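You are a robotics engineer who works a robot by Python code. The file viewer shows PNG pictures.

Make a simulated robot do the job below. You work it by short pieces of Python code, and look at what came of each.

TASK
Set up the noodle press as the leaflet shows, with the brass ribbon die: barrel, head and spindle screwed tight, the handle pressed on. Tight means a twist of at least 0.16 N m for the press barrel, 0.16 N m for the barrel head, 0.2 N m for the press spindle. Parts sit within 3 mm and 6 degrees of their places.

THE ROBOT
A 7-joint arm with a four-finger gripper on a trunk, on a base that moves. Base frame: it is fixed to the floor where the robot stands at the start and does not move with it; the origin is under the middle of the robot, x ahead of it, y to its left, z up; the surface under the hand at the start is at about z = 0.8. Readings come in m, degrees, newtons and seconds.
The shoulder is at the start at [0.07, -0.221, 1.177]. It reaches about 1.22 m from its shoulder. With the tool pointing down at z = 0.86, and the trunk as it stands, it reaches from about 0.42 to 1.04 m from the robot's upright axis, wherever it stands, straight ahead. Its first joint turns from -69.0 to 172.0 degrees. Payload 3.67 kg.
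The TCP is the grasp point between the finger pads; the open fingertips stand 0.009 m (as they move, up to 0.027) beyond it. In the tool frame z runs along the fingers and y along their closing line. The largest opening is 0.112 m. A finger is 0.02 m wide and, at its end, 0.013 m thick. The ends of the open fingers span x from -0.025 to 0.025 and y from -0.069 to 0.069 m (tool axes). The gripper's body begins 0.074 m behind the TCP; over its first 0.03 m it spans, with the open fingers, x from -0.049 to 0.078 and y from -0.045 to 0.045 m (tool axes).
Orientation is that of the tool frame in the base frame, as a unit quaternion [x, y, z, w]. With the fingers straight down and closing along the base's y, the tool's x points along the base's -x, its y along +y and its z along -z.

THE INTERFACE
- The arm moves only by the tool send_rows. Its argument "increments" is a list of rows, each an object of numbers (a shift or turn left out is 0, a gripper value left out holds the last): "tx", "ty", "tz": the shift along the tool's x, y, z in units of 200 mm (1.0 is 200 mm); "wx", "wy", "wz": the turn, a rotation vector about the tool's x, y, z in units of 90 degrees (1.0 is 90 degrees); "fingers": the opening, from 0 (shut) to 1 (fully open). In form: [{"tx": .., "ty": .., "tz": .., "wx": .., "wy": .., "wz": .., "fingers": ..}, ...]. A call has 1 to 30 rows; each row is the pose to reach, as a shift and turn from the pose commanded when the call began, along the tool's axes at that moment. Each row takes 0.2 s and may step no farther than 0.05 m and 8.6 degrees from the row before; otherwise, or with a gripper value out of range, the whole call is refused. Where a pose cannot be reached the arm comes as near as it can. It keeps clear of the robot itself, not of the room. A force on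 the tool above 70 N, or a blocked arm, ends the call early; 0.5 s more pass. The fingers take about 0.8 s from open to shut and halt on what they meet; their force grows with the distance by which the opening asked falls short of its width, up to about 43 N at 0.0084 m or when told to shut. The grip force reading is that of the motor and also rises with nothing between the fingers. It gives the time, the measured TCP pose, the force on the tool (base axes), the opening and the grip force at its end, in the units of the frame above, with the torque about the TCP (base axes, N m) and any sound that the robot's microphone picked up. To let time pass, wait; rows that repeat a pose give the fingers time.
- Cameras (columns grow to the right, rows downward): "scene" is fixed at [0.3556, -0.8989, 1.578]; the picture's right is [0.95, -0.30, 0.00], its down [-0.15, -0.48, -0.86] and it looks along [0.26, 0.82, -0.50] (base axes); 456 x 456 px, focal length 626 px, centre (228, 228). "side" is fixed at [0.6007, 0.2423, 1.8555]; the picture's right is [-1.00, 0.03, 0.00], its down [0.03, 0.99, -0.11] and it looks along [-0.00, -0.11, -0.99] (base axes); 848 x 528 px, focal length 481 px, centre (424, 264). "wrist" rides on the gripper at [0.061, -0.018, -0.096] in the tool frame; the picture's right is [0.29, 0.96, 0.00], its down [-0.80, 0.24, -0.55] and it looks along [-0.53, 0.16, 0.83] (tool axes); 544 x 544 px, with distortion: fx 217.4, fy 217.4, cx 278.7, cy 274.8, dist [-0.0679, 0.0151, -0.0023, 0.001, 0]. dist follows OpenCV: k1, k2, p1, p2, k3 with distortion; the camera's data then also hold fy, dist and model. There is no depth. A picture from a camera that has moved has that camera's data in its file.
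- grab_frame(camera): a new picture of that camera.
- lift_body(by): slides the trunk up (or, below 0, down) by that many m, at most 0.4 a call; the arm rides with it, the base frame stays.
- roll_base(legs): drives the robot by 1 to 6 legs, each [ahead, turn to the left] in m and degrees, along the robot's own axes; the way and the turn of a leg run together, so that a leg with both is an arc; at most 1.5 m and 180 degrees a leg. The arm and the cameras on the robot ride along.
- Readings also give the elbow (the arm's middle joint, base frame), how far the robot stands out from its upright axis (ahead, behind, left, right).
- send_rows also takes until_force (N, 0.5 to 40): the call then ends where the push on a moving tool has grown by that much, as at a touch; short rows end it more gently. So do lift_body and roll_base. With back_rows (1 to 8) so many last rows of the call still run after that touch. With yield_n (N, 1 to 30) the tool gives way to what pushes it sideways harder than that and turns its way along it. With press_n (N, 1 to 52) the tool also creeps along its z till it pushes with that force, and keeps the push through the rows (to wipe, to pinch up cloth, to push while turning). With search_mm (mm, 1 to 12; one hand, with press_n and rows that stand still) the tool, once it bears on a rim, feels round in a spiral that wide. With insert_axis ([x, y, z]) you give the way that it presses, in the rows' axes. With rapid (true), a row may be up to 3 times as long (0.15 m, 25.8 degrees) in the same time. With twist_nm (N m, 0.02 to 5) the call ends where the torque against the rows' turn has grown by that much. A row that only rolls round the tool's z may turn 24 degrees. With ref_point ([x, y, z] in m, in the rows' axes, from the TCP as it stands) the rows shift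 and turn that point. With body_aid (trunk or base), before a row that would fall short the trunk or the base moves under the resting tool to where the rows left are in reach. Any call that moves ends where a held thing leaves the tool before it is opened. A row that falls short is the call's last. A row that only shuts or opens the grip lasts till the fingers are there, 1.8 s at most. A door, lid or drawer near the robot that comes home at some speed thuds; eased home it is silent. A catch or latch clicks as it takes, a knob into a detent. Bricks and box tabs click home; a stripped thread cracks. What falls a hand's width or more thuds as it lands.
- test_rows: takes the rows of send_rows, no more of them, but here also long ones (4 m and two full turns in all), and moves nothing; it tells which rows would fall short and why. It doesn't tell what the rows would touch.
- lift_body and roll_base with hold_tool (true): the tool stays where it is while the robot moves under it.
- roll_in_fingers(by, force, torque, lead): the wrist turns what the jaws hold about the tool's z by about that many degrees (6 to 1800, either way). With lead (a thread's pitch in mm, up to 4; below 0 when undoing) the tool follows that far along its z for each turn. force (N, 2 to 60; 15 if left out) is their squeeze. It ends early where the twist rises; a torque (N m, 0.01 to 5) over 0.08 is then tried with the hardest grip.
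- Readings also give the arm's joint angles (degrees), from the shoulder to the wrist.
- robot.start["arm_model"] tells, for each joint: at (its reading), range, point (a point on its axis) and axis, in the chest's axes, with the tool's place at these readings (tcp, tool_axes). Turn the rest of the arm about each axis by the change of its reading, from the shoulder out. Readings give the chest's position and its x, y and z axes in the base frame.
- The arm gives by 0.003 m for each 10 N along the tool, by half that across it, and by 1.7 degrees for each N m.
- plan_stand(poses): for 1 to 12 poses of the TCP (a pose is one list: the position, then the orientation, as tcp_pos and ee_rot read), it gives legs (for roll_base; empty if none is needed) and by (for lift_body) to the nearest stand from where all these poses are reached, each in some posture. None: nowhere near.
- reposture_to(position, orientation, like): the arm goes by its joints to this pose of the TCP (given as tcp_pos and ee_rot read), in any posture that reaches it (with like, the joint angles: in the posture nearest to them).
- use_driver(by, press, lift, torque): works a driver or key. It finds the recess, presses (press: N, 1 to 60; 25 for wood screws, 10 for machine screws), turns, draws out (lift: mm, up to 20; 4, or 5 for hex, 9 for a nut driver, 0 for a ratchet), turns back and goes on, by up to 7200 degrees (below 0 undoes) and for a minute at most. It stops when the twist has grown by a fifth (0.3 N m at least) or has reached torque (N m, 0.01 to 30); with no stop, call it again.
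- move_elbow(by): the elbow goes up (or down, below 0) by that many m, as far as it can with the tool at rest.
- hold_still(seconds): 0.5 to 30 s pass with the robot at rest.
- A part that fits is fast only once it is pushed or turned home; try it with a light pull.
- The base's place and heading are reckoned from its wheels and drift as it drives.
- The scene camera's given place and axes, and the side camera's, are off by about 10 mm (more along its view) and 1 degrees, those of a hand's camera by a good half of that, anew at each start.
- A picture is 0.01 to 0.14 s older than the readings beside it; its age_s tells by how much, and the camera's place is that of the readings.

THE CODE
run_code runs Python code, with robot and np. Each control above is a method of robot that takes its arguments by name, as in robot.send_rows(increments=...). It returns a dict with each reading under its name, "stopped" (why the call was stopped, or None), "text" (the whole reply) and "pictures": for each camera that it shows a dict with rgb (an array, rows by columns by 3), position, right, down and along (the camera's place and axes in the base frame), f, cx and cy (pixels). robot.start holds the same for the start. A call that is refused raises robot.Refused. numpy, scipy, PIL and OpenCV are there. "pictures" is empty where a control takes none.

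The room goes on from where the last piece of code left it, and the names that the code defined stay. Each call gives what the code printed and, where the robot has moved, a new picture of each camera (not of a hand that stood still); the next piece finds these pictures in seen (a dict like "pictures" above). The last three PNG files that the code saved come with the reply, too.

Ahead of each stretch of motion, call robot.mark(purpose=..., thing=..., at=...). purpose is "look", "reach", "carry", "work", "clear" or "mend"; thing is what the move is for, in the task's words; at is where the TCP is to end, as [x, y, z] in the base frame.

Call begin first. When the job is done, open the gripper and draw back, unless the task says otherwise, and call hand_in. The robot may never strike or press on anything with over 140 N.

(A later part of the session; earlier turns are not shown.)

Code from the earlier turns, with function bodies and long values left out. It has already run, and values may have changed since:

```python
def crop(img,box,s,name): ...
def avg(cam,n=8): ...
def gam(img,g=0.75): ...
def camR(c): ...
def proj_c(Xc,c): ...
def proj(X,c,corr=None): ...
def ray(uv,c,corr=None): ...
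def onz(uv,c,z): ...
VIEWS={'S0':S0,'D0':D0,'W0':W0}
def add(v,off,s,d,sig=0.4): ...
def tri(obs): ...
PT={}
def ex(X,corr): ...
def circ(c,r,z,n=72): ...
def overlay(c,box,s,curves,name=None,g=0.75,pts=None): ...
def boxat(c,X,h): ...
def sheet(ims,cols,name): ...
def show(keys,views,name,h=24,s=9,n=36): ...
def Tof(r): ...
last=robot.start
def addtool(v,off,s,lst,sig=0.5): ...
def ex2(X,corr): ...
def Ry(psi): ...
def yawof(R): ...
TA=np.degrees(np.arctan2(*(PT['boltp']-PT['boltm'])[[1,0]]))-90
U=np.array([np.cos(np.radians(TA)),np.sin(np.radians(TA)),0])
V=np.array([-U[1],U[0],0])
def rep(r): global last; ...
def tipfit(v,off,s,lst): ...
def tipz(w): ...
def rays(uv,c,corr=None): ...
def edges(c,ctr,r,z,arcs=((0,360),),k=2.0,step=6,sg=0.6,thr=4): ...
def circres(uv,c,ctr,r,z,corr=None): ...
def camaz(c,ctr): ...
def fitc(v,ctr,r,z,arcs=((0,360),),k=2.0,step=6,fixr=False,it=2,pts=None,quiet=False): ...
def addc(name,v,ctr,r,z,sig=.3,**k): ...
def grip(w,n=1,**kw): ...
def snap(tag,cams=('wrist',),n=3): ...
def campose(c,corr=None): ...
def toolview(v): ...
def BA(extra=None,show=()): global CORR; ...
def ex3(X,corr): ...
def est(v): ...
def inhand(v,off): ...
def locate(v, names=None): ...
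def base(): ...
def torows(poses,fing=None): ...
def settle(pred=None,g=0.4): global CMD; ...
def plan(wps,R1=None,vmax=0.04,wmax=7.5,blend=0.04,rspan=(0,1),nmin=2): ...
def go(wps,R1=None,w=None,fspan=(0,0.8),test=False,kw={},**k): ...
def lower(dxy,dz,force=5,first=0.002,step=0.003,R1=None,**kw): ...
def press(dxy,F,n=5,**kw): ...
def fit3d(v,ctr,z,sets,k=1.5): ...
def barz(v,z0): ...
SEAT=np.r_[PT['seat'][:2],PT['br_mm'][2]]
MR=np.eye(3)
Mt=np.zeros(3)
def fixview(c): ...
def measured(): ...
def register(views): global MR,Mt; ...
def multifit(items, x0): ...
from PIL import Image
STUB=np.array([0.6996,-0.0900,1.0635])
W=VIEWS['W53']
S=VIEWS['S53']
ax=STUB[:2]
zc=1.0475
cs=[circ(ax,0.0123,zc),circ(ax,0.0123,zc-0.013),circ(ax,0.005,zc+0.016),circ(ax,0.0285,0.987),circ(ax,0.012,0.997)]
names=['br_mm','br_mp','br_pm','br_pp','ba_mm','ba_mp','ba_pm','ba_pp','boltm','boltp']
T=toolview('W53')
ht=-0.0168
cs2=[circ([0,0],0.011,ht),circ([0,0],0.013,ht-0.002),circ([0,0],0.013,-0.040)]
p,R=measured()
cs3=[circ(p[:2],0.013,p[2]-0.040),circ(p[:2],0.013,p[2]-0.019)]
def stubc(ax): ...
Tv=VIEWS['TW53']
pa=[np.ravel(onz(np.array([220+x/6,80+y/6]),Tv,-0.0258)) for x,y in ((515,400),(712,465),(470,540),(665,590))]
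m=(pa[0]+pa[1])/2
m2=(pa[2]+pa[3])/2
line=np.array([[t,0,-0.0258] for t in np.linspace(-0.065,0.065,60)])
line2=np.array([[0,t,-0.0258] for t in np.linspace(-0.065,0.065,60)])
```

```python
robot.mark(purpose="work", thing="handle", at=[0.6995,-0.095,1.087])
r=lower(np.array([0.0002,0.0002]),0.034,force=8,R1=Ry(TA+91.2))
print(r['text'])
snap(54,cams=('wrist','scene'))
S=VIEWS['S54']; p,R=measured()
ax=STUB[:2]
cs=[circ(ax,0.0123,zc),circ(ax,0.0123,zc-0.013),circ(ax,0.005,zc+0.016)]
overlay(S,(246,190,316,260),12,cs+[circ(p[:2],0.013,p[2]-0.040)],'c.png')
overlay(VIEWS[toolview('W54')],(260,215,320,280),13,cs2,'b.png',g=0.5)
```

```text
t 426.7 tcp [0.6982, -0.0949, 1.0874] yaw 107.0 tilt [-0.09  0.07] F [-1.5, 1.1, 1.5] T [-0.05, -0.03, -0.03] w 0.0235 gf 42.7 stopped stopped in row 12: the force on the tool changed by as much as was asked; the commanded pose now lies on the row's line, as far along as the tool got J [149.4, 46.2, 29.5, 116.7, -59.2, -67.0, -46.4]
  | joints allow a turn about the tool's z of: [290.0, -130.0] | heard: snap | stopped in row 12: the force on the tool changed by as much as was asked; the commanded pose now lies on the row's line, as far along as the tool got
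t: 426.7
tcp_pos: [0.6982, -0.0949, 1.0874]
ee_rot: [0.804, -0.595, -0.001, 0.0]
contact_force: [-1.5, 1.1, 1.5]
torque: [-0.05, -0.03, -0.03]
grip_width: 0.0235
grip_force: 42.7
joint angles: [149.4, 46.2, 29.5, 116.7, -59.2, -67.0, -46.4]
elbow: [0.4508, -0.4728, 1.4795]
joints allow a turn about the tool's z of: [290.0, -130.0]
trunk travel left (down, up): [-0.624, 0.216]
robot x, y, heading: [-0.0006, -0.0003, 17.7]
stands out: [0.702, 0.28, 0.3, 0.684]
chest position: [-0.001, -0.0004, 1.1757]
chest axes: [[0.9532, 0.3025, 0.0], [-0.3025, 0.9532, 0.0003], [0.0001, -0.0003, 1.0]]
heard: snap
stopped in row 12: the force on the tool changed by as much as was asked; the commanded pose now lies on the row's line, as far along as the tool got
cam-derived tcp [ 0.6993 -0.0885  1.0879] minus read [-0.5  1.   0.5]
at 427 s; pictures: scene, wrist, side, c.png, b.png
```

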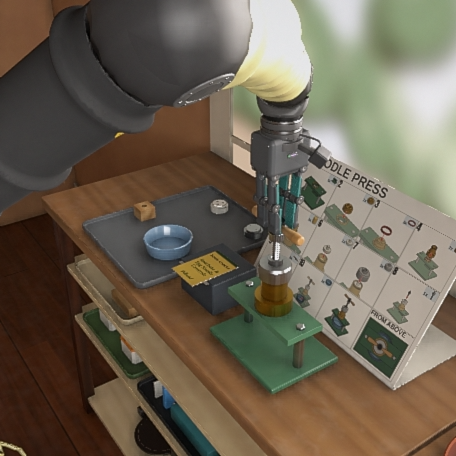

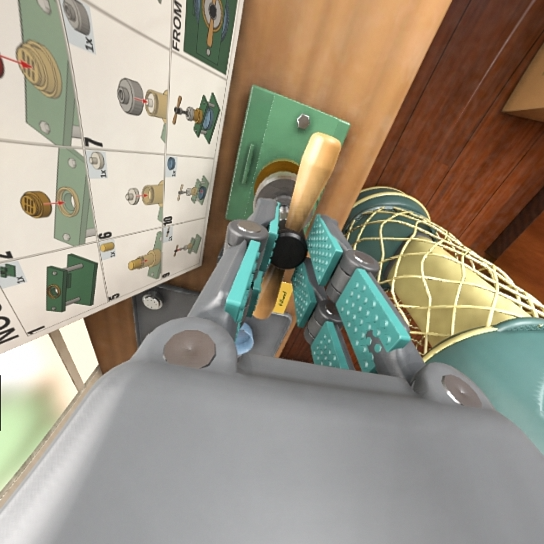

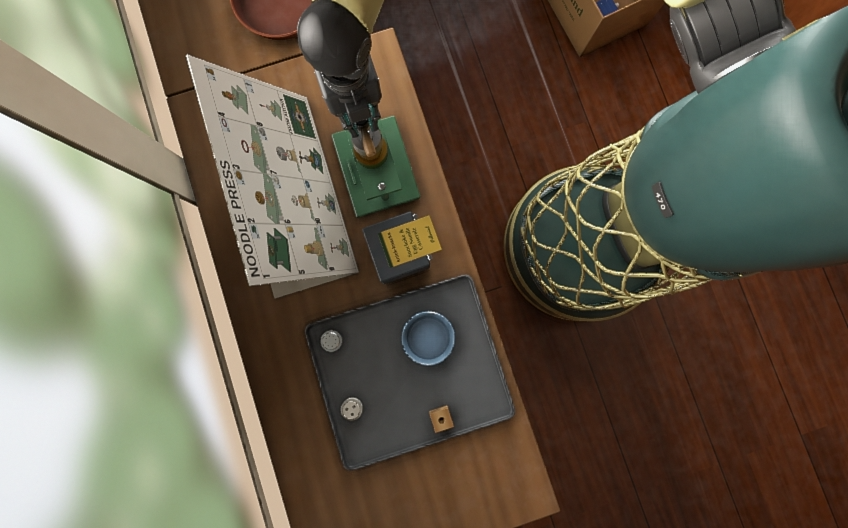

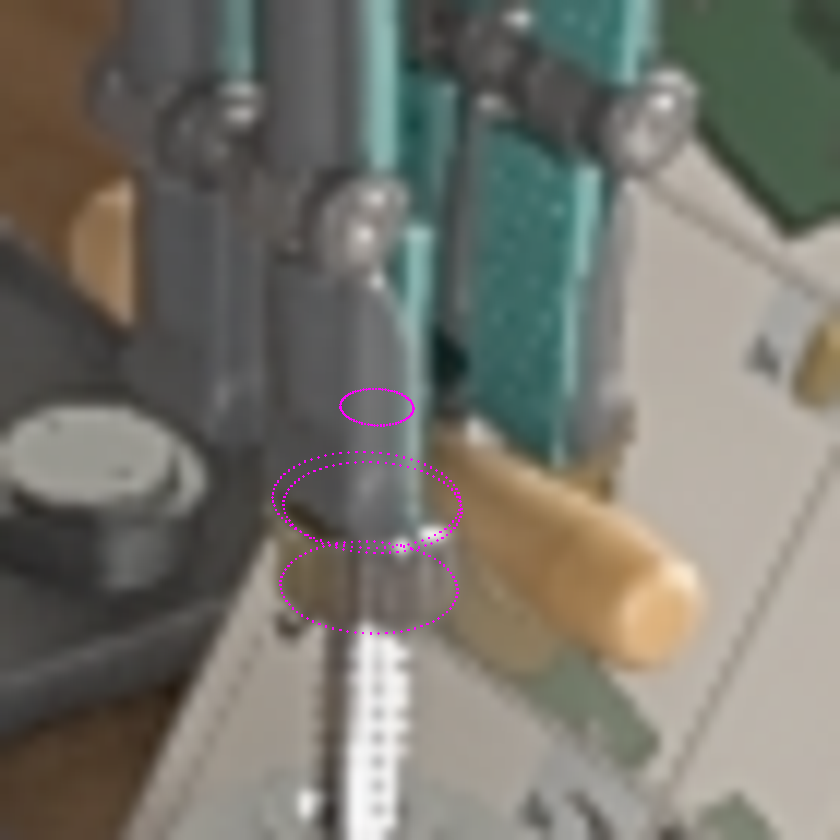

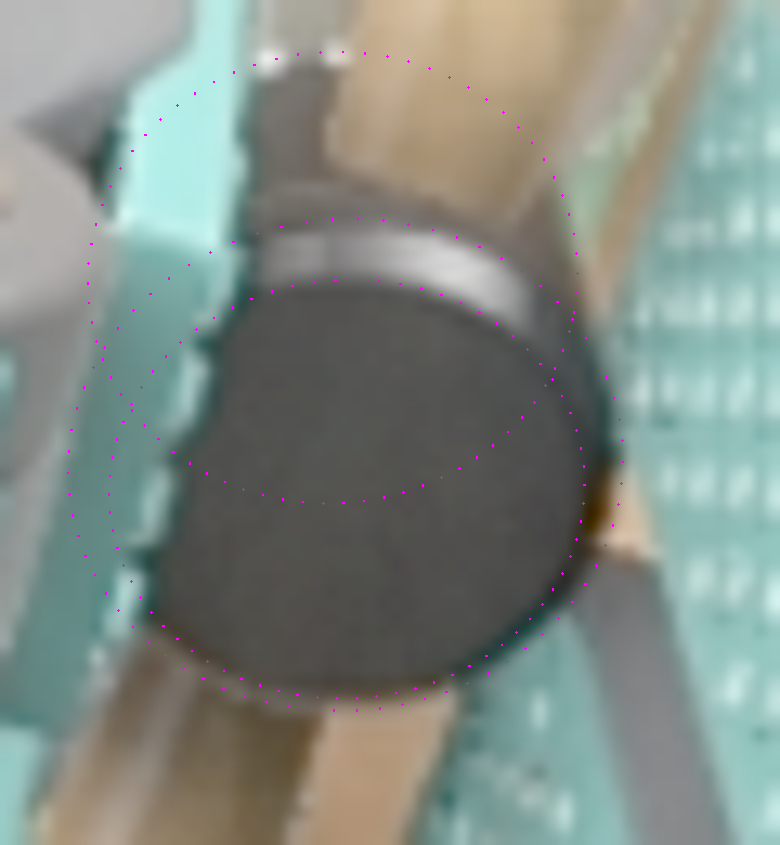

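```python
rows=[{'tz':-0.0005*(i+1)/0.2} for i in range(5)]
r=robot.send_rows(increments=rows,until_force=4)
rep(r); print(r['text'])
```

```text
t 428.1 tcp [0.6983, -0.0948, 1.0874] yaw 107.0 tilt [-0.16 -0.02] F [-2.6, -0.9, 0.4] T [-0.11, 0.0, 0.0] w 0.0235 gf 43.2 stopped stopped in row 4: the force on the tool changed by as much as was asked; the commanded pose now lies on the row's line, as far along as the tool got J [149.3, 46.1, 29.5, 116.6, -59.2, -67.0, -46.4]
  | joints allow a turn about the tool's z of: [290.0, -130.0] | stopped in row 4: the force on the tool changed by as much as was asked; the commanded pose now lies on the row's line, as far along as the tool got
t: 428.1
tcp_pos: [0.6983, -0.0948, 1.0874]
ee_rot: [0.804, -0.595, -0.001, 0.001]
contact_force: [-2.6, -0.9, 0.4]
torque: [-0.11, 0.0, 0.0]
grip_width: 0.0235
grip_force: 43.2
joint angles: [149.3, 46.1, 29.5, 116.6, -59.2, -67.0, -46.4]
elbow: [0.4499, -0.4694, 1.4803]
joints allow a turn about the tool's z of: [290.0, -130.0]
trunk travel left (down, up): [-0.624, 0.216]
robot x, y, heading: [-0.0006, -0.0003, 17.7]
stands out: [0.703, 0.28, 0.3, 0.683]
chest position: [-0.0011, -0.0006, 1.1758]
chest axes: [[0.9533, 0.3022, 0.0001], [-0.3022, 0.9533, 0.0006], [0.0001, -0.0006, 1.0]]
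stopped in row 4: the force on the tool changed by as much as was asked; the commanded pose now lies on the row's line, as far along as the tool got
at 428 s; pictures: scene, wrist, side
```

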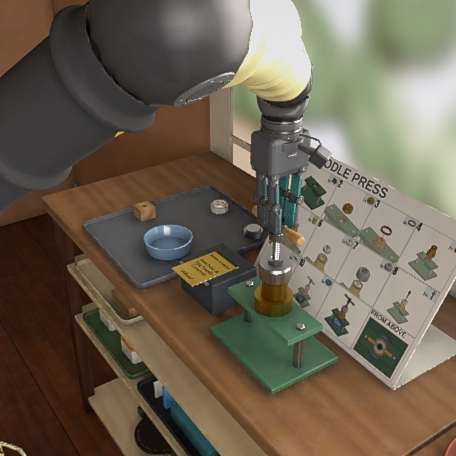

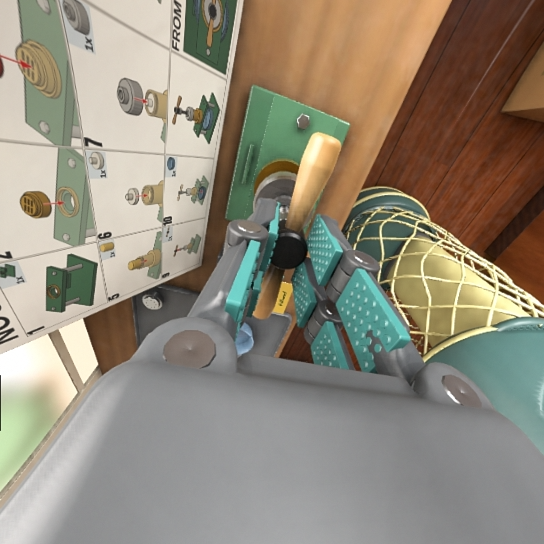

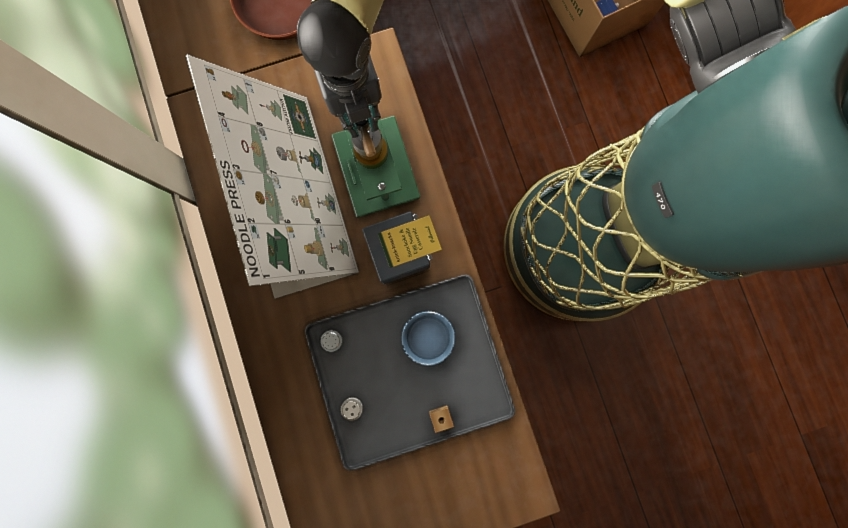

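```python
settle()
for k,v in VIEWS.items():
    if k.startswith('W') and ('S'+k[1:]) in VIEWS and 'R' in v:
        R=v['R']; print(k, np.round(v['tcp'],3), round(np.degrees(np.arctan2(-R[1,0],-R[0,0])),1), v.get('w'))
```

```text
W0 [0.545 0.114 1.077] 0.1 None
W1 [0.717 0.326 0.883] 16.5 0.0587
W4 [ 0.696 -0.089  0.982] 23.8 0.044
W5 [ 0.7   -0.089  0.938] 24.3 0.044
W6 [ 0.697 -0.09   0.935] 23.8 0.044
W7 [ 0.698 -0.09   0.935] 23.8 0.044
W8 [ 0.697 -0.091  0.931] 23.9 0.044
W9 [0.715 0.397 0.864] 15.4 0.0596
W11 [ 0.698 -0.089  0.951] 16.3 0.044
W12 [ 0.702 -0.09   0.944] 16.3 0.044
W13 [ 0.7   -0.088  0.941] 16.4 0.044
W14 [ 0.7   -0.089  0.938] 16.4 0.044
W15 [ 0.7   -0.087  0.937] 16.4 0.0615
W16 [0.657 0.481 0.918] 16.5 0.0656
W18 [ 0.699 -0.091  0.997] 16.5 0.0446
W19 [ 0.698 -0.089  0.97 ] 16.5 0.0445
W20 [ 0.698 -0.089  0.97 ] 16.5 0.0445
W21 [ 0.7  -0.09  0.97] 16.7 0.0667
W22 [ 0.698 -0.089  0.966] -63.4 0.0667
W23 [0.747 0.452 0.987] 16.8 0.0541
W24 [0.745 0.451 0.987] 16.9 0.0541
W27 [ 0.7   -0.092  1.042] 16.5 0.0322
W28 [ 0.7   -0.089  0.999] 16.6 0.0322
W30 [0.734 0.262 0.874] 16.5 0.0344
W32 [0.736 0.263 0.841] 16.5 0.0092
W33 [ 0.698 -0.091  1.016] 16.4 0.0088
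W34 [ 0.7   -0.091  0.998] 16.4 0.0088
W35 [ 0.699 -0.089  1.004] 16.4 0.0498
W36 [0.502 0.442 0.885] 16.7 0.0763
W38 [ 0.702 -0.09   1.029] 16.5 0.0557
W39 [ 0.7   -0.089  1.006] 16.5 0.0557
W40 [ 0.698 -0.09   1.004] -109.9 0.0699
W41 [0.573 0.462 0.931] 15.9 0.0462
W43 [0.566 0.464 0.939] 16.8 0.0242
W44 [ 0.7   -0.089  1.091] 16.8 0.0242
W45 [ 0.698 -0.091  1.076] 16.8 0.0242
W46 [ 0.7   -0.088  1.073] -163.2 0.0242
W47 [ 0.697 -0.089  1.071] 16.7 0.0359
W48 [ 0.699 -0.088  1.06 ] -164.5 0.0367
W49 [ 0.7   -0.09   1.057] 19.3 0.035
W50 [0.445 0.39  0.899] 106.5 0.0417
W51 [0.447 0.391 0.843] 105.4 0.0417
W52 [0.445 0.39  0.843] 105.6 0.0235
W53 [ 0.699 -0.089  1.119] 106.5 0.0235
W54 [ 0.699 -0.089  1.088] 107.6 0.0235
at 428 s; pictures: none, as the robot has not moved
```

```python
from PIL import ImageDraw
import cv2
def rectify(Sv,Wv,x0,name,yr=(-0.08,0.08),zr=(-0.2,0.04),res=0.00025):
    ys=np.arange(yr[0],yr[1],res); zs=np.arange(zr[0],zr[1],res)
    Y,Z_=np.meshgrid(ys,zs)
    P=np.stack([np.full(Y.size,x0),Y.ravel(),Z_.ravel()],1)@Wv['R'].T+Wv['tcp']
    uv=proj(P,Sv).reshape(Y.shape+(2,)).astype(np.float32)
    im=cv2.remap(np.asarray(Sv['rgb']).astype(np.uint8),uv[...,0]-0.5,uv[...,1]-0.5,cv2.INTER_CUBIC)
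    im=(255*(im/255.)**0.7).astype(np.uint8)
    I=Image.fromarray(im); d=ImageDraw.Draw(I)
    for y in np.arange(-0.08,0.081,0.01):
        for z in np.arange(-0.2,0.041,0.01):
            a=(y-yr[0])/res; b=(z-zr[0])/res
            col=(255,255,0) if (abs(y)<1e-6 or abs(z)<1e-6) else (255,0,255)
            d.ellipse([a-1.5,b-1.5,a+1.5,b+1.5],fill=col)
    I.save(name)
for tag,nm in ((40,'a.png'),(33,'b.png'),(53,'c.png')):
    Wv=VIEWS['W%d'%tag]; Sv=VIEWS['S%d'%tag]
    x0=0.025*np.sign((np.array(Sv['position'])-Wv['tcp'])@Wv['R'][:,0]); print(tag,x0)
    rectify(Sv,Wv,x0,nm)
```

```text
40 -0.025
33 0.025
53 0.025
at 428 s; pictures: a.png, b.png, c.png
```

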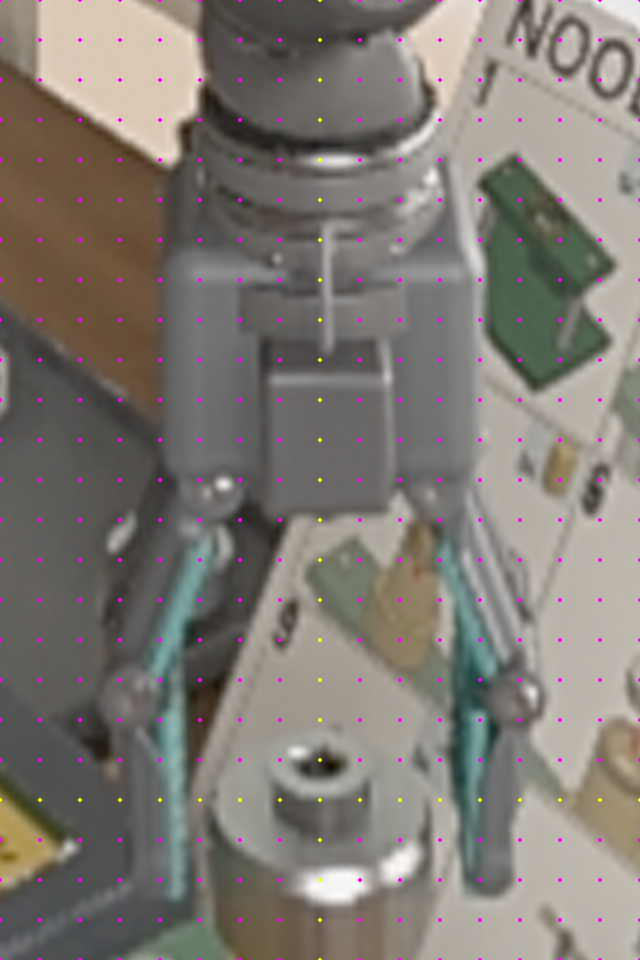

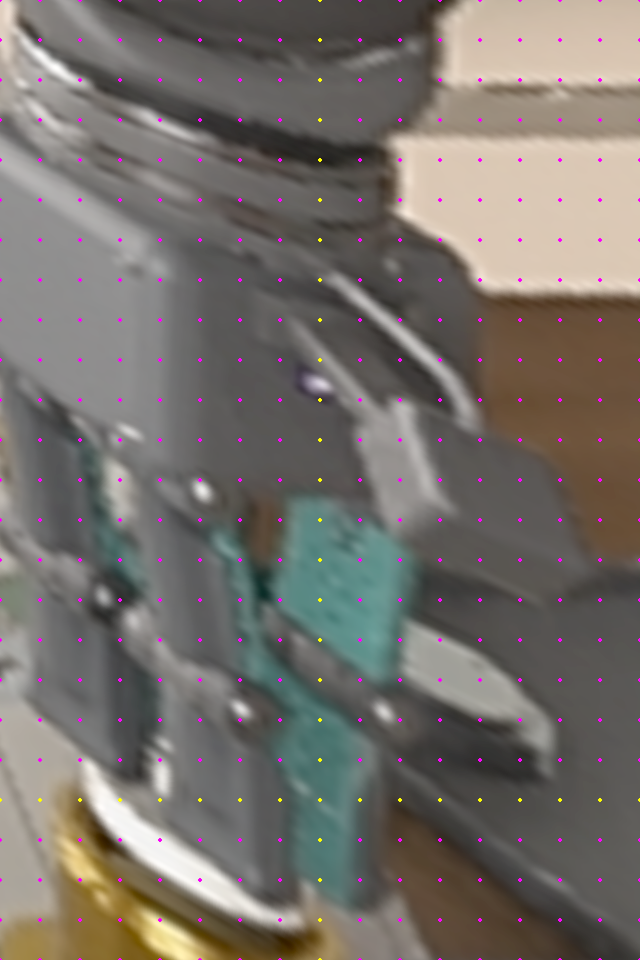

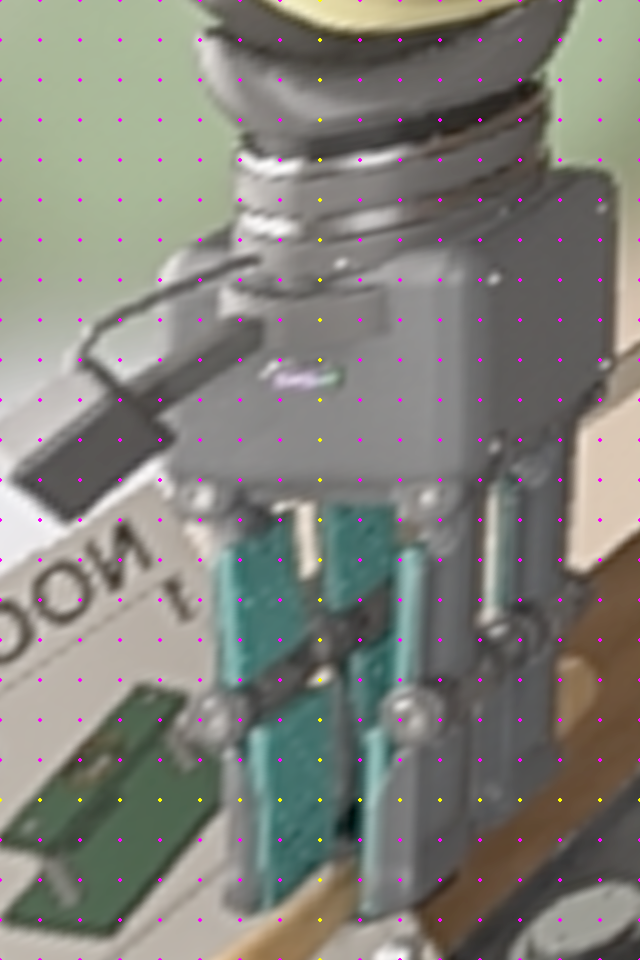

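```python
from scipy.spatial.transform import Rotation as Rot
def Rt(th,psi=TA+90): return Rot.from_rotvec(-np.radians(th)*V).as_matrix()@Ry(psi)
Zv=np.array([0,0,1.])
print(U,V,Rt(14)[:,2])
bowl=PT['bowl'].copy()
def pinch(c,th=14,depth=0.015):
    R=Rt(th); return c-0.051*U+R[:,2]*(depth-0.025)
G=pinch(bowl); zt14=Rt(14)[:,2]
print(G)
p0=base()[0]
wps=[p0+[0,0,0.055],np.r_[0.55,0.17,1.09],G-0.11*zt14,G-0.05*zt14]
go(wps,Rt(14),w=0.032,rspan=(0.15,0.85),blend=0.03,test=True)
fin=np.r_[SEAT[:2],0.8087+0.0326]
poses=[(G,Rt(14)),(G+[0,0,0.095],Rt(14)),(pinch(fin-0.11*U)+[0,0,0.09],Rt(14)),(pinch(fin-0.11*U),Rt(14)),(pinch(fin-0.016*U),Rt(14)),(pinch(fin,33),Rt(33)),(pinch(fin,33)-0.1*Rt(33)[:,2],Rt(33))]
rows=torows(poses)
print(robot.test_rows(increments=rows)['text'])
```

```text
[0.95890747 0.283719   0.        ] [-0.283719    0.95890747  0.        ] [ 0.23198071  0.06863784 -0.97029573]
[0.53969773 0.27816276 0.84532993]
every row is in reach
would fall short: row 3, 4, 7 (row 3: joint 4 at its end (1 is at the shoulder); short by 0.101 m and 0.0 degrees; the last pose is in reach with the trunk moved by 0.15 m; with body_aid the robot looks for a place from which the rows are in reach)
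at 428 s; pictures: scene, wrist, side
```

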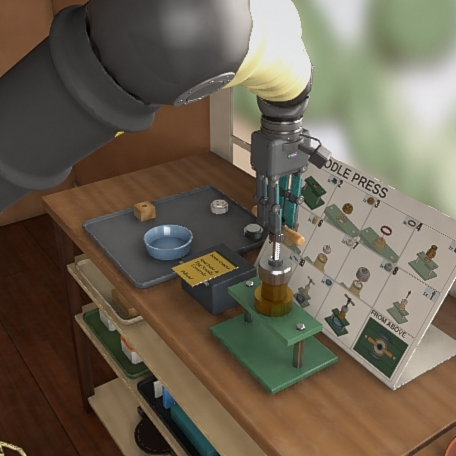

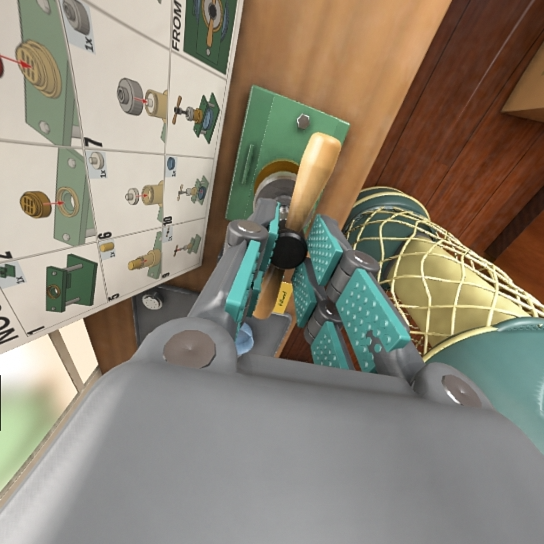

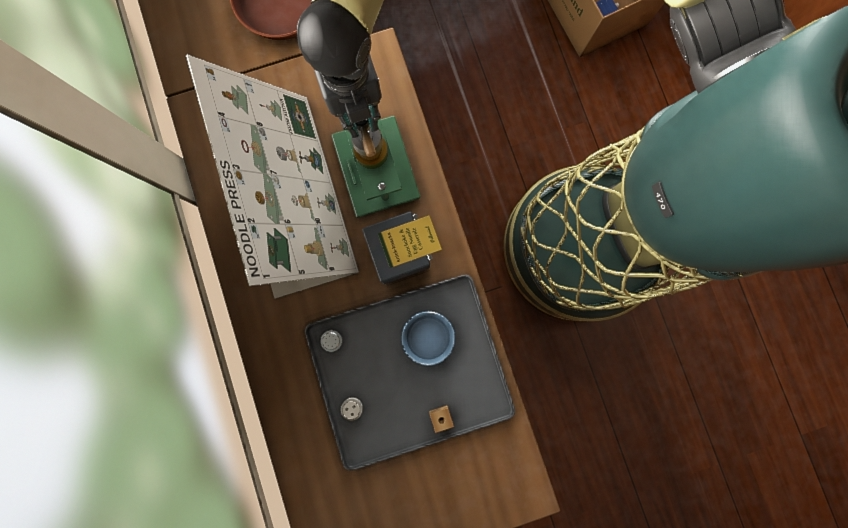

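```python
am=robot.start['arm_model']
for k,v in am.items(): print(k,v)
print(MR,Mt)
def toraw(p,R):
    return p,R
import inspect
print(last['tcp_pos'], measured()[0], MR@np.array(last['tcp_pos'])+Mt)
def rawpose(p,R):
    q=Rot.from_matrix(MR.T@R).as_quat(); return [float(x) for x in np.r_[MR.T@(p-Mt),q]]
pp=[rawpose(p,R) for p,R in poses]
print(robot.plan_stand(poses=pp)['text'])
```

```text
at [154.48, -5.16, 39.02, 115.82, -18.0, -42.36, 51.17]
range [[-66.0, 170.0], [-23.0, 147.0], [-147.0, 147.0], [2.0, 144.0], [-164.0, 164.0], [-115.0, 115.0], [-172.0, 172.0]]
point [[0.0698, -0.136, 0.0001], [0.0698, -0.2213, 0.0001], [0.1367, -0.2073, 0.1403], [0.3176, -0.1516, 0.4534], [0.4074, -0.058, 0.3634], [0.5453, 0.1134, 0.1222], [0.5453, 0.1134, 0.0672]]
axis [[0.0, -1.0, 0.0001], [0.9025, -0.0001, -0.4307], [0.4289, 0.09, 0.8988], [-0.5983, 0.7739, 0.208], [0.4225, 0.5251, -0.7388], [0.7794, -0.6266, 0.0003], [0.0004, 0.0, -1.0]]
slides [False, False, False, False, False, False, False]
tcp [0.5454, 0.1134, -0.0993]
tool_axes [[-1.0, -0.0005, -0.0004], [-0.0005, 1.0, 0.0], [0.0004, 0.0, -1.0]]
[[ 0.9999575  -0.00921916  0.        ]
 [ 0.00921916  0.9999575   0.        ]
 [ 0.          0.          1.        ]] [ 0.00076791 -0.00107741  0.        ]
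[0.6983, -0.0948, 1.0874] [ 0.69942521 -0.08847425  1.0880048 ] [ 0.69991221 -0.08943564  1.0874    ]
legs: [[-0.075, 0.0]]
by: 0.0
at 428 s; pictures: scene, wrist, side
```

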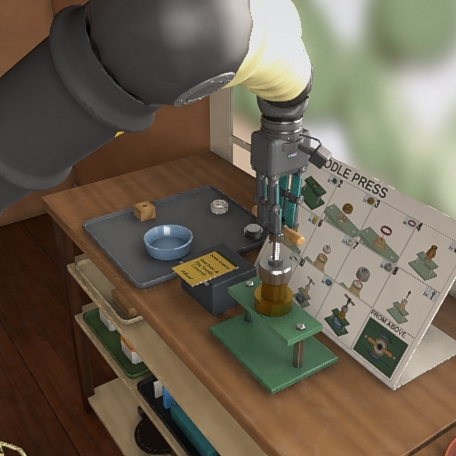

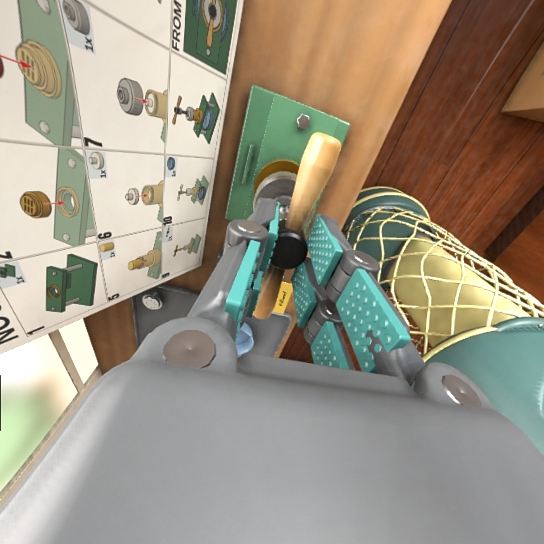

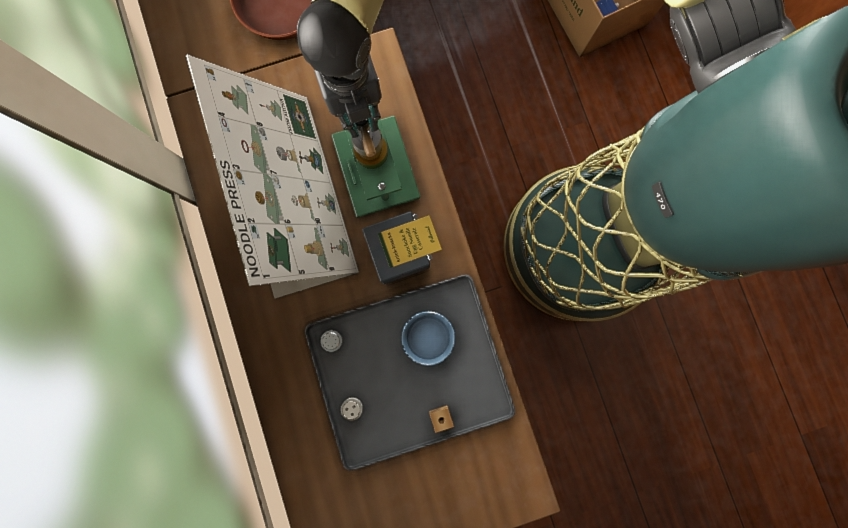

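```python
at=np.array(am['at']); pts_=np.array(am['point']); axs=np.array(am['axis'])
def dist(j4):
    w=pts_[5]; R=Rot.from_rotvec(np.radians(j4-at[3])*axs[3]).as_matrix()
    return np.linalg.norm(R@(w-pts_[3])+pts_[3]-pts_[1])
js=np.arange(60,145,1.); ds=np.array([dist(j) for j in js]); print(dist(144),dist(135))
hd=np.radians(17.7+0.53); A=np.array([np.cos(hd),np.sin(hd),0]); L=np.array([-np.sin(hd),np.cos(hd),0])
for b in (0,0.075,0.1,0.13,0.16):
    sh=(0.0698-b)*A-0.2213*L+[0,0,1.176]
    print(b,[int(np.interp(-np.linalg.norm(p-0.2215*R[:,2]-sh),-ds,js)) for p,R in poses])
ims=[]
for k in ('W50','W53','W46','D53'):
    c=VIEWS[k]; im=Image.fromarray((255*(np.asarray(c['rgb'])/255.)**0.55).astype(np.uint8)); d=ImageDraw.Draw(im)
    for b,col in ((0,(0,255,255)),(0.13,(255,0,255))):
        for z in (0.0,0.25):
            for u in proj(circ((-b*A)[:2],0.29,z,120),c): d.ellipse([u[0]-1,u[1]-1,u[0]+1,u[1]+1],fill=col)
    ims.append(im)
I=Image.new('RGB',(544*3,544)); [I.paste(im,(544*i,0)) for i,im in enumerate(ims[:3])]; I.save('a.png'); ims[3].save('b.png')
```

```text
0.3804352644945721 0.45173162071060674
0 [117, 118, 144, 144, 133, 138, 144]
0.075 [108, 109, 137, 135, 123, 129, 138]
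0.1 [104, 106, 134, 132, 120, 126, 135]
0.13 [100, 102, 130, 129, 116, 122, 132]
0.16 [96, 98, 126, 125, 112, 118, 128]
at 428 s; pictures: a.png, b.png
```

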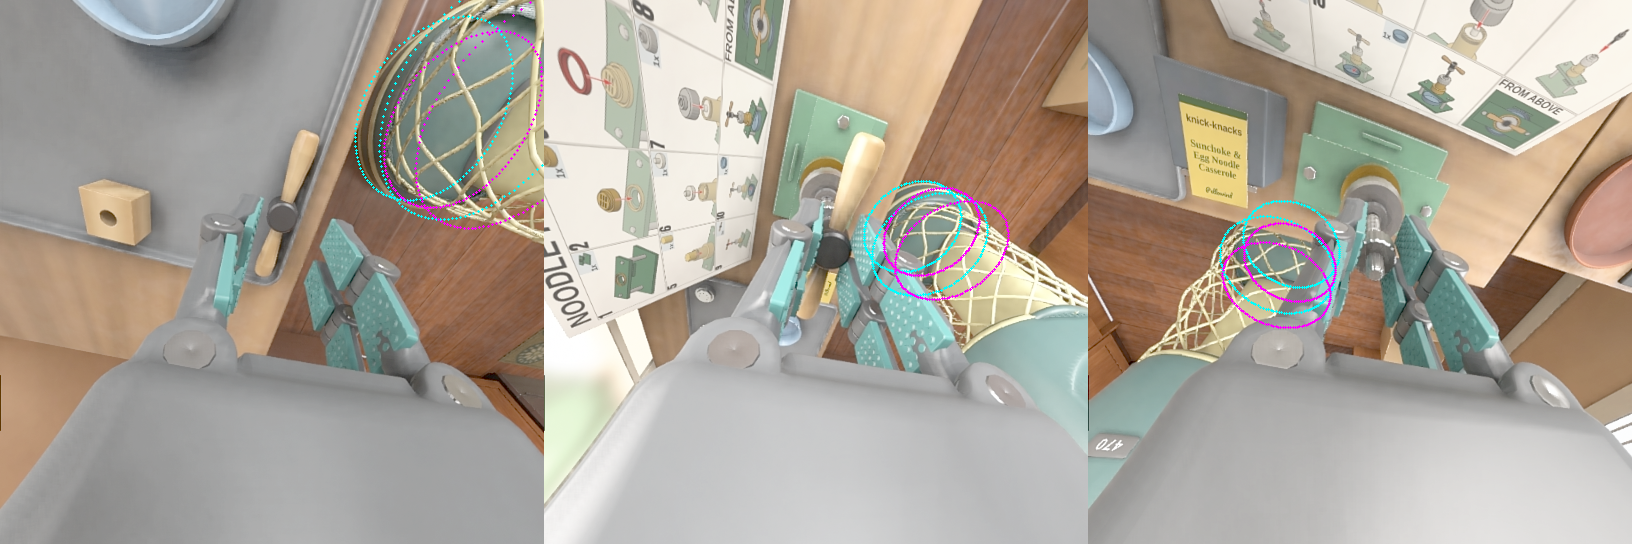

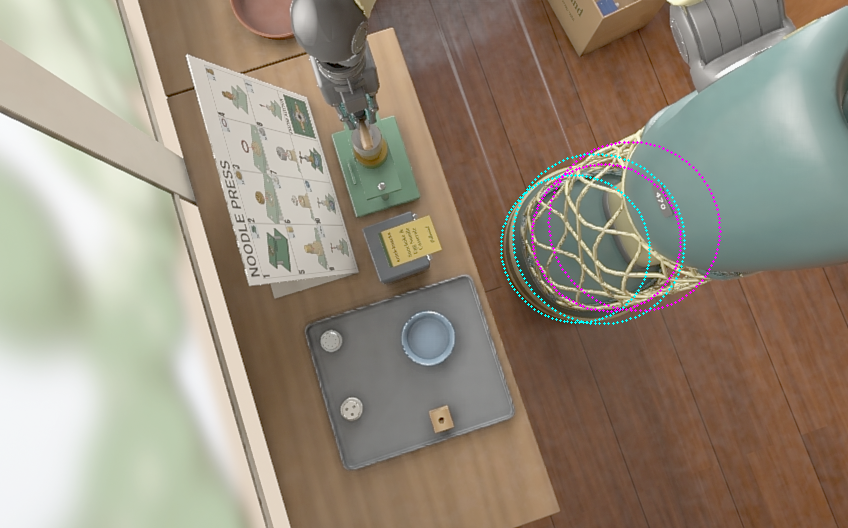

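```python
robot.mark(purpose="clear", thing="handle", at=[0.698,-0.095,1.14])
r=grip(0.036)
p0=base()[0]
r=go([p0+[0,0,0.05]],Ry(TA+90))
robot.mark(purpose="reach", thing="bowl", at=[0.5425,0.274,0.8453])
r=robot.roll_base(legs=[[-0.12,0]])
rep(r); print(r['text'])
settle()
snap(55,cams=('wrist','scene','side'))
```

```text
t 428.6 tcp [0.6989, -0.0949, 1.0876] yaw 107.6 tilt [-0.07 -0.09] F [-0.5, -0.6, -0.4] T [0.03, 0.01, 0.04] w 0.036 gf 0.1 stopped None J [149.2, 46.1, 29.6, 116.5, -59.2, -67.1, -46.9]
  | mean force: [-0.97, -0.38, 0.27] | joints allow a turn about the tool's z of: [290.0, -130.0]
t 429.4 tcp [0.6987, -0.093, 1.1379] yaw 106.0 tilt [-0.11  0.23] F [0.4, -0.3, 0.3] T [0.02, 0.04, -0.02] w 0.036 gf 0.0 stopped None J [152.9, 45.5, 30.4, 114.7, -55.3, -70.8, -47.5]
  | joints allow a turn about the tool's z of: [290.0, -130.0]
  track err mm [0.2 1.4 0.2] deg [0.05 0.04 0.06]
t 431.2 tcp [0.5848, -0.1284, 1.1381] yaw 106.1 tilt [-0.18  0.14] F [-0.4, -0.2, 0.2] T [0.03, 0.02, -0.04] w 0.036 gf 0.1 stopped None J [152.8, 45.5, 30.4, 114.7, -55.3, -70.8, -47.5]
t: 431.2
tcp_pos: [0.5848, -0.1284, 1.1381]
ee_rot: [0.799, -0.601, -0.002, 0.0]
contact_force: [-0.4, -0.2, 0.2]
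torque: [0.03, 0.02, -0.04]
grip_width: 0.036
grip_force: 0.1
joint angles: [152.8, 45.5, 30.4, 114.7, -55.3, -70.8, -47.5]
elbow: [0.3156, -0.5049, 1.4954]
trunk travel left (down, up): [-0.624, 0.216]
robot x, y, heading: [-0.1109, -0.036, 17.5]
stands out: [0.702, 0.28, 0.3, 0.679]
chest position: [-0.1141, -0.037, 1.1763]
chest axes: [[0.9527, 0.304, -0.0002], [-0.304, 0.9527, 0.0009], [0.0005, -0.0008, 1.0]]
cam-derived tcp [ 0.5871 -0.124   1.1386] minus read [0.4 0.1 0.5]
at 431 s; pictures: scene, wrist, side
```

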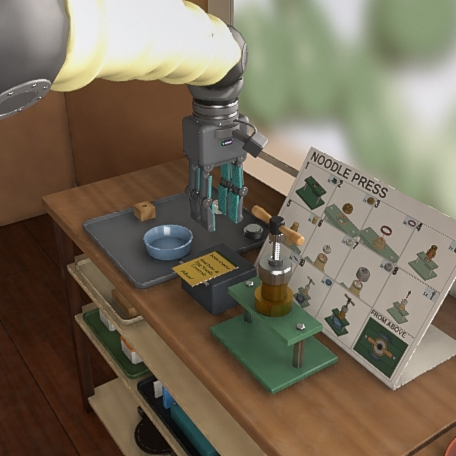

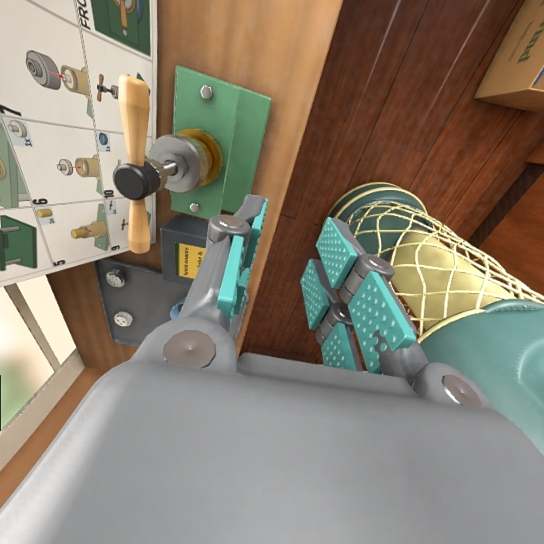

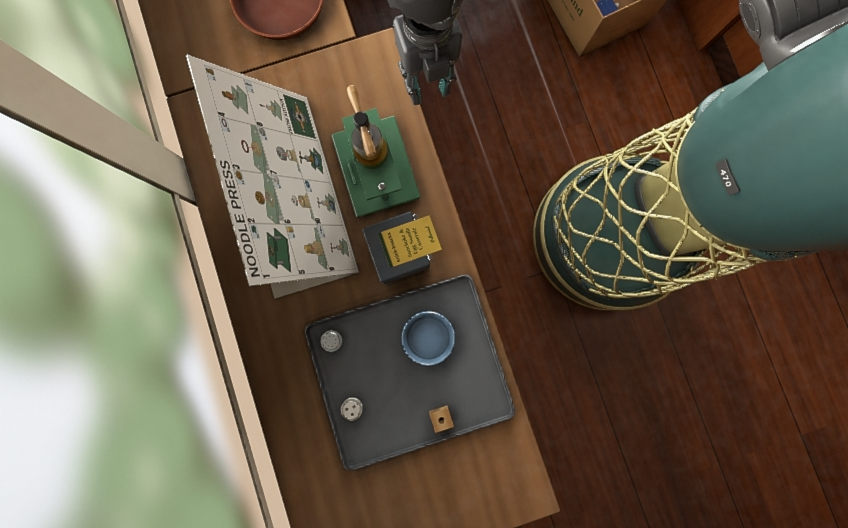

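```python
W=VIEWS['W55']; S=VIEWS['S55']; D=VIEWS['D55']
names=['br_mm','br_mp','br_pm','br_pp','ba_mm','ba_mp','ba_pm','ba_pp','boltm','boltp','c_mm','c_pm','gdie','sdie']
ax=np.array([0.6995,-0.0896])
hl=np.array([np.r_[ax,1.0625]+V*t for t in np.linspace(-0.0635,0.0635,40)])
cs=[circ(ax,0.011,1.071),circ(ax,0.013,1.0485),hl]
overlay(W,(100,55,280,265),5,cs,'a.png',pts=[PT[n] for n in names],g=0.9)
overlay(D,(330,75,420,220),7,cs,'b.png',pts=[PT[n] for n in names],g=0.9)
overlay(S,(240,195,320,275),11,cs,'c.png',g=0.9)
```

```text
at 431 s; pictures: a.png, b.png, c.png
```

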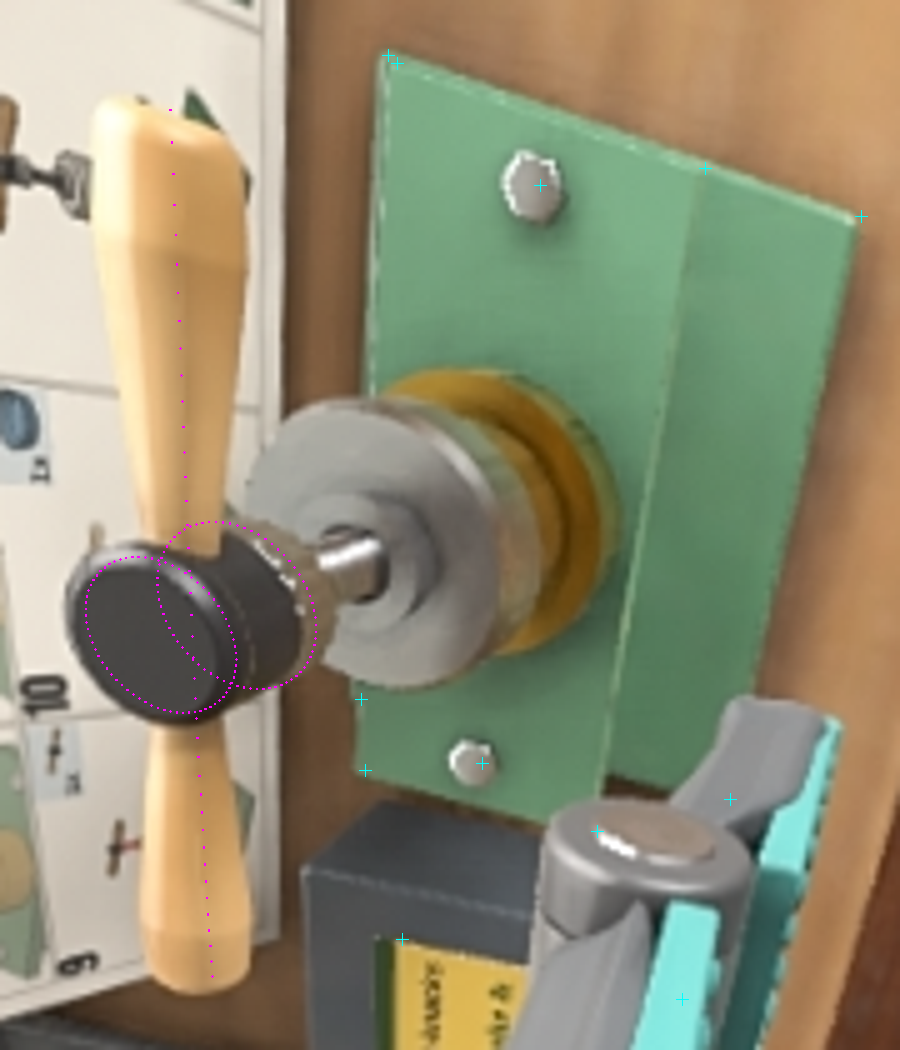

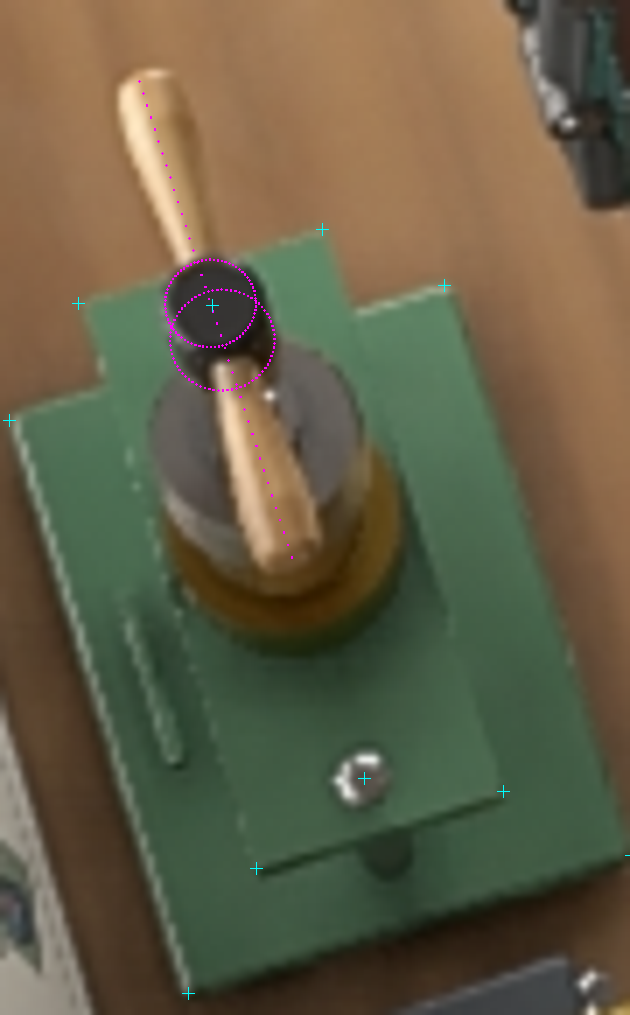

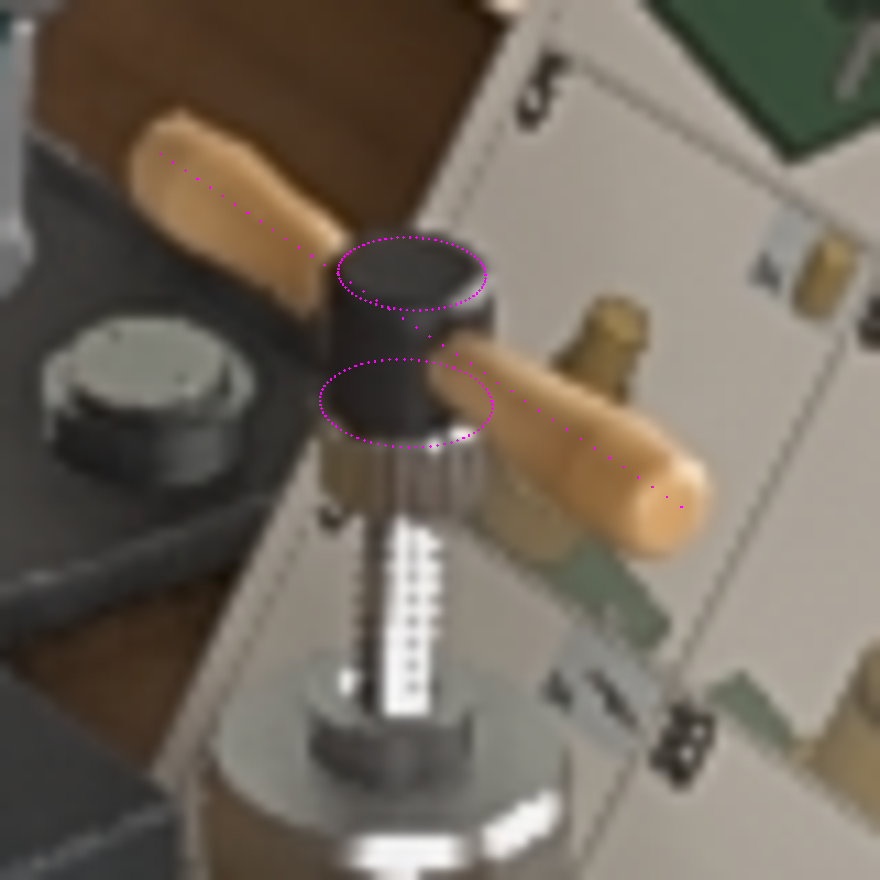

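```python
from scipy.optimize import least_squares
obs={'boltm':(533,186),'boltp':(472,762),'br_mm':(699,170),'ba_mm':(857,218),'br_pp':(356,771),'ba_pm':(385,52),'c_pm':(393,941)}
X=np.array([PT[k] for k in obs]+[np.r_[ax,1.071]]); uv=np.array(list(obs.values())+[(154,636)])/5+[100,55]
c0=np.r_[W['tcp'][:2],0]
def res(x):
    Rz=Rot.from_rotvec([0,0,x[2]]).as_matrix()
    Xo=(X-c0-np.r_[x[:2],0])@Rz+c0
    return np.r_[(proj(Xo,W)-uv).ravel()/0.4,x[2]/np.radians(0.3)]
s=least_squares(res,[0,0,0],x_scale=[1e-3,1e-3,1e-3]); print(s.x[:2]*1e3,np.degrees(s.x[2]),np.round(s.fun*0.4,1))
Rz=Rot.from_rotvec([0,0,s.x[2]]).as_matrix()
MR_old,Mt_old=MR.copy(),Mt.copy()
MR=Rz@MR_old; Mt=Rz@(Mt_old-c0)+c0+np.r_[s.x[:2],0]
snap(55,cams=('wrist',)); settle()
print(base()[0],measured()[0])
W=VIEWS['W55']; print(np.round(proj(X,W)-uv,1))
p0=base()[0]
wps=[np.r_[0.545,0.12,1.09],G-0.11*zt14,G-0.05*zt14]
go(wps,Rt(14),w=0.032,rspan=(0.05,0.85),blend=0.04,test=True)
print(robot.test_rows(increments=torows(poses))['text'])
```

```text
[-1.46803352 -1.58964856] 0.3420107679365492 [ 0.4 -0.   0.7  0.1  0.2 -0.   0.   0.1  0.4 -0.3 -0.1  0.3  0.4 -0.5 -1.   0.2  0.5]
cam-derived tcp [ 0.5856 -0.1256  1.1386] minus read [0.4 0.1 0.5]
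[ 0.58561952 -0.125593    1.13861696] [ 0.58561952 -0.125593    1.13861696]
[[ 0.4 -0. ]
 [ 0.7  0.1]
 [ 0.2 -0. ]
 [ 0.   0.1]
 [ 0.4 -0.3]
 [-0.1  0.3]
 [ 0.4 -0.5]
 [-1.   0.2]]
every row is in reach
every row is in reach
at 431 s; pictures: scene, wrist, side
```

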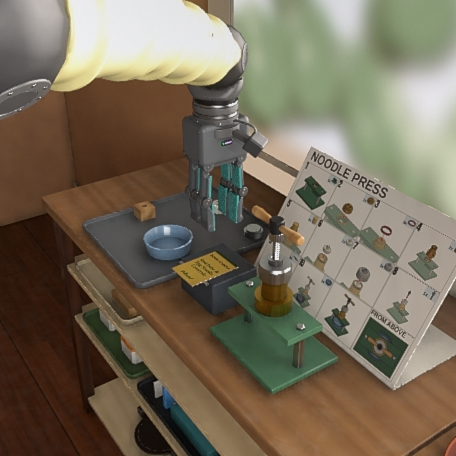

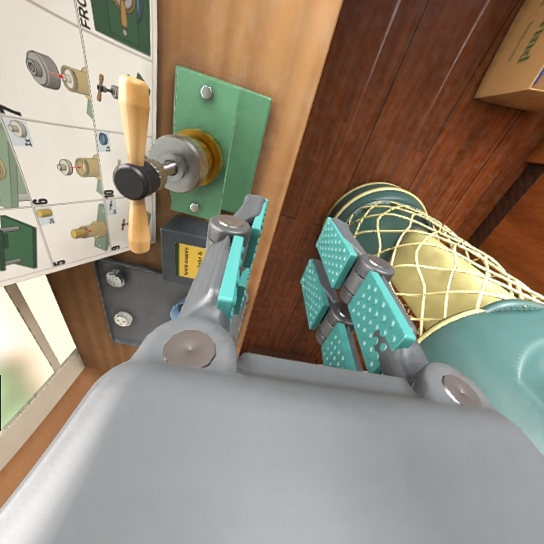

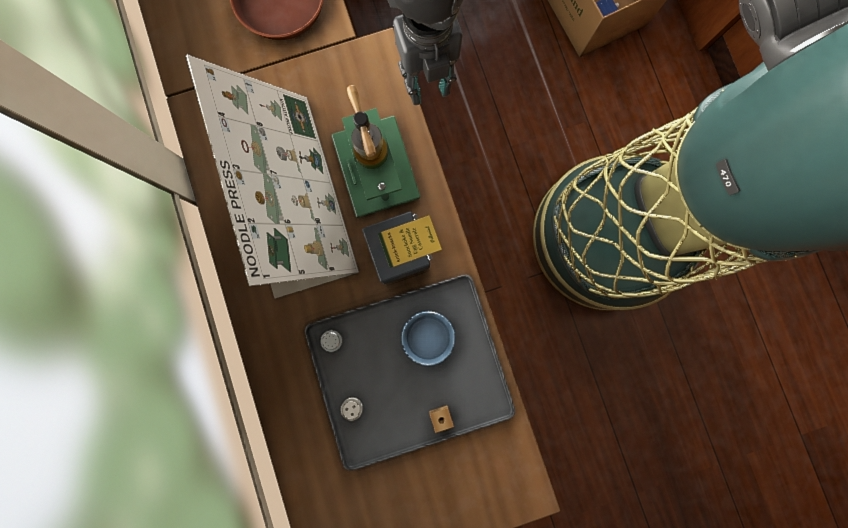

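```python
robot.mark(purpose="reach", thing="bowl", at=[float(x) for x in MR.T@(G-Mt)])
wps=[np.r_[0.535,0.13,1.06],G-0.11*zt14,G-0.05*zt14]
r=go(wps,Rt(14),w=0.032,rspan=(0.05,0.85),blend=0.04)
snap(56,cams=('wrist','scene','side'))
W=VIEWS['W56']; S=VIEWS['S56']; D=VIEWS['D56']
b=PT['bowl']
cs=[circ(b[:2],0.056,b[2],120),circ(b[:2],0.0525,b[2],120),circ(b[:2],0.048,0.803,120),circ(b[:2],0.045,0.807,120)]
overlay(W,(130,120,330,320),5,cs,'a.png',g=0.9)
overlay(S,(130,185,210,275),11,cs,'b.png',g=0.9)
overlay(D,(392,300,466,374),12,cs,'c.png',g=0.9)
```

```text
t 435.5 tcp [0.5317, 0.2736, 0.8953] yaw 105.6 tilt [13.21  3.68] F [-0.4, 0.6, -0.3] T [-0.01, -0.03, 0.01] w 0.0323 gf 0.0 stopped None J [127.8, -2.5, 36.3, 104.3, -68.5, -35.0, -4.9]
  | joints allow a turn about the tool's z of: [100.0, -170.0]
  track err mm [-2.4 -0.1  1.3] deg [-0.1  -0.    0.24]
cam-derived tcp [0.5257 0.2746 0.8951] minus read [-0.3 -0.8 -0.2]
at 436 s; pictures: scene, wrist, side, a.png, b.png, c.png
```

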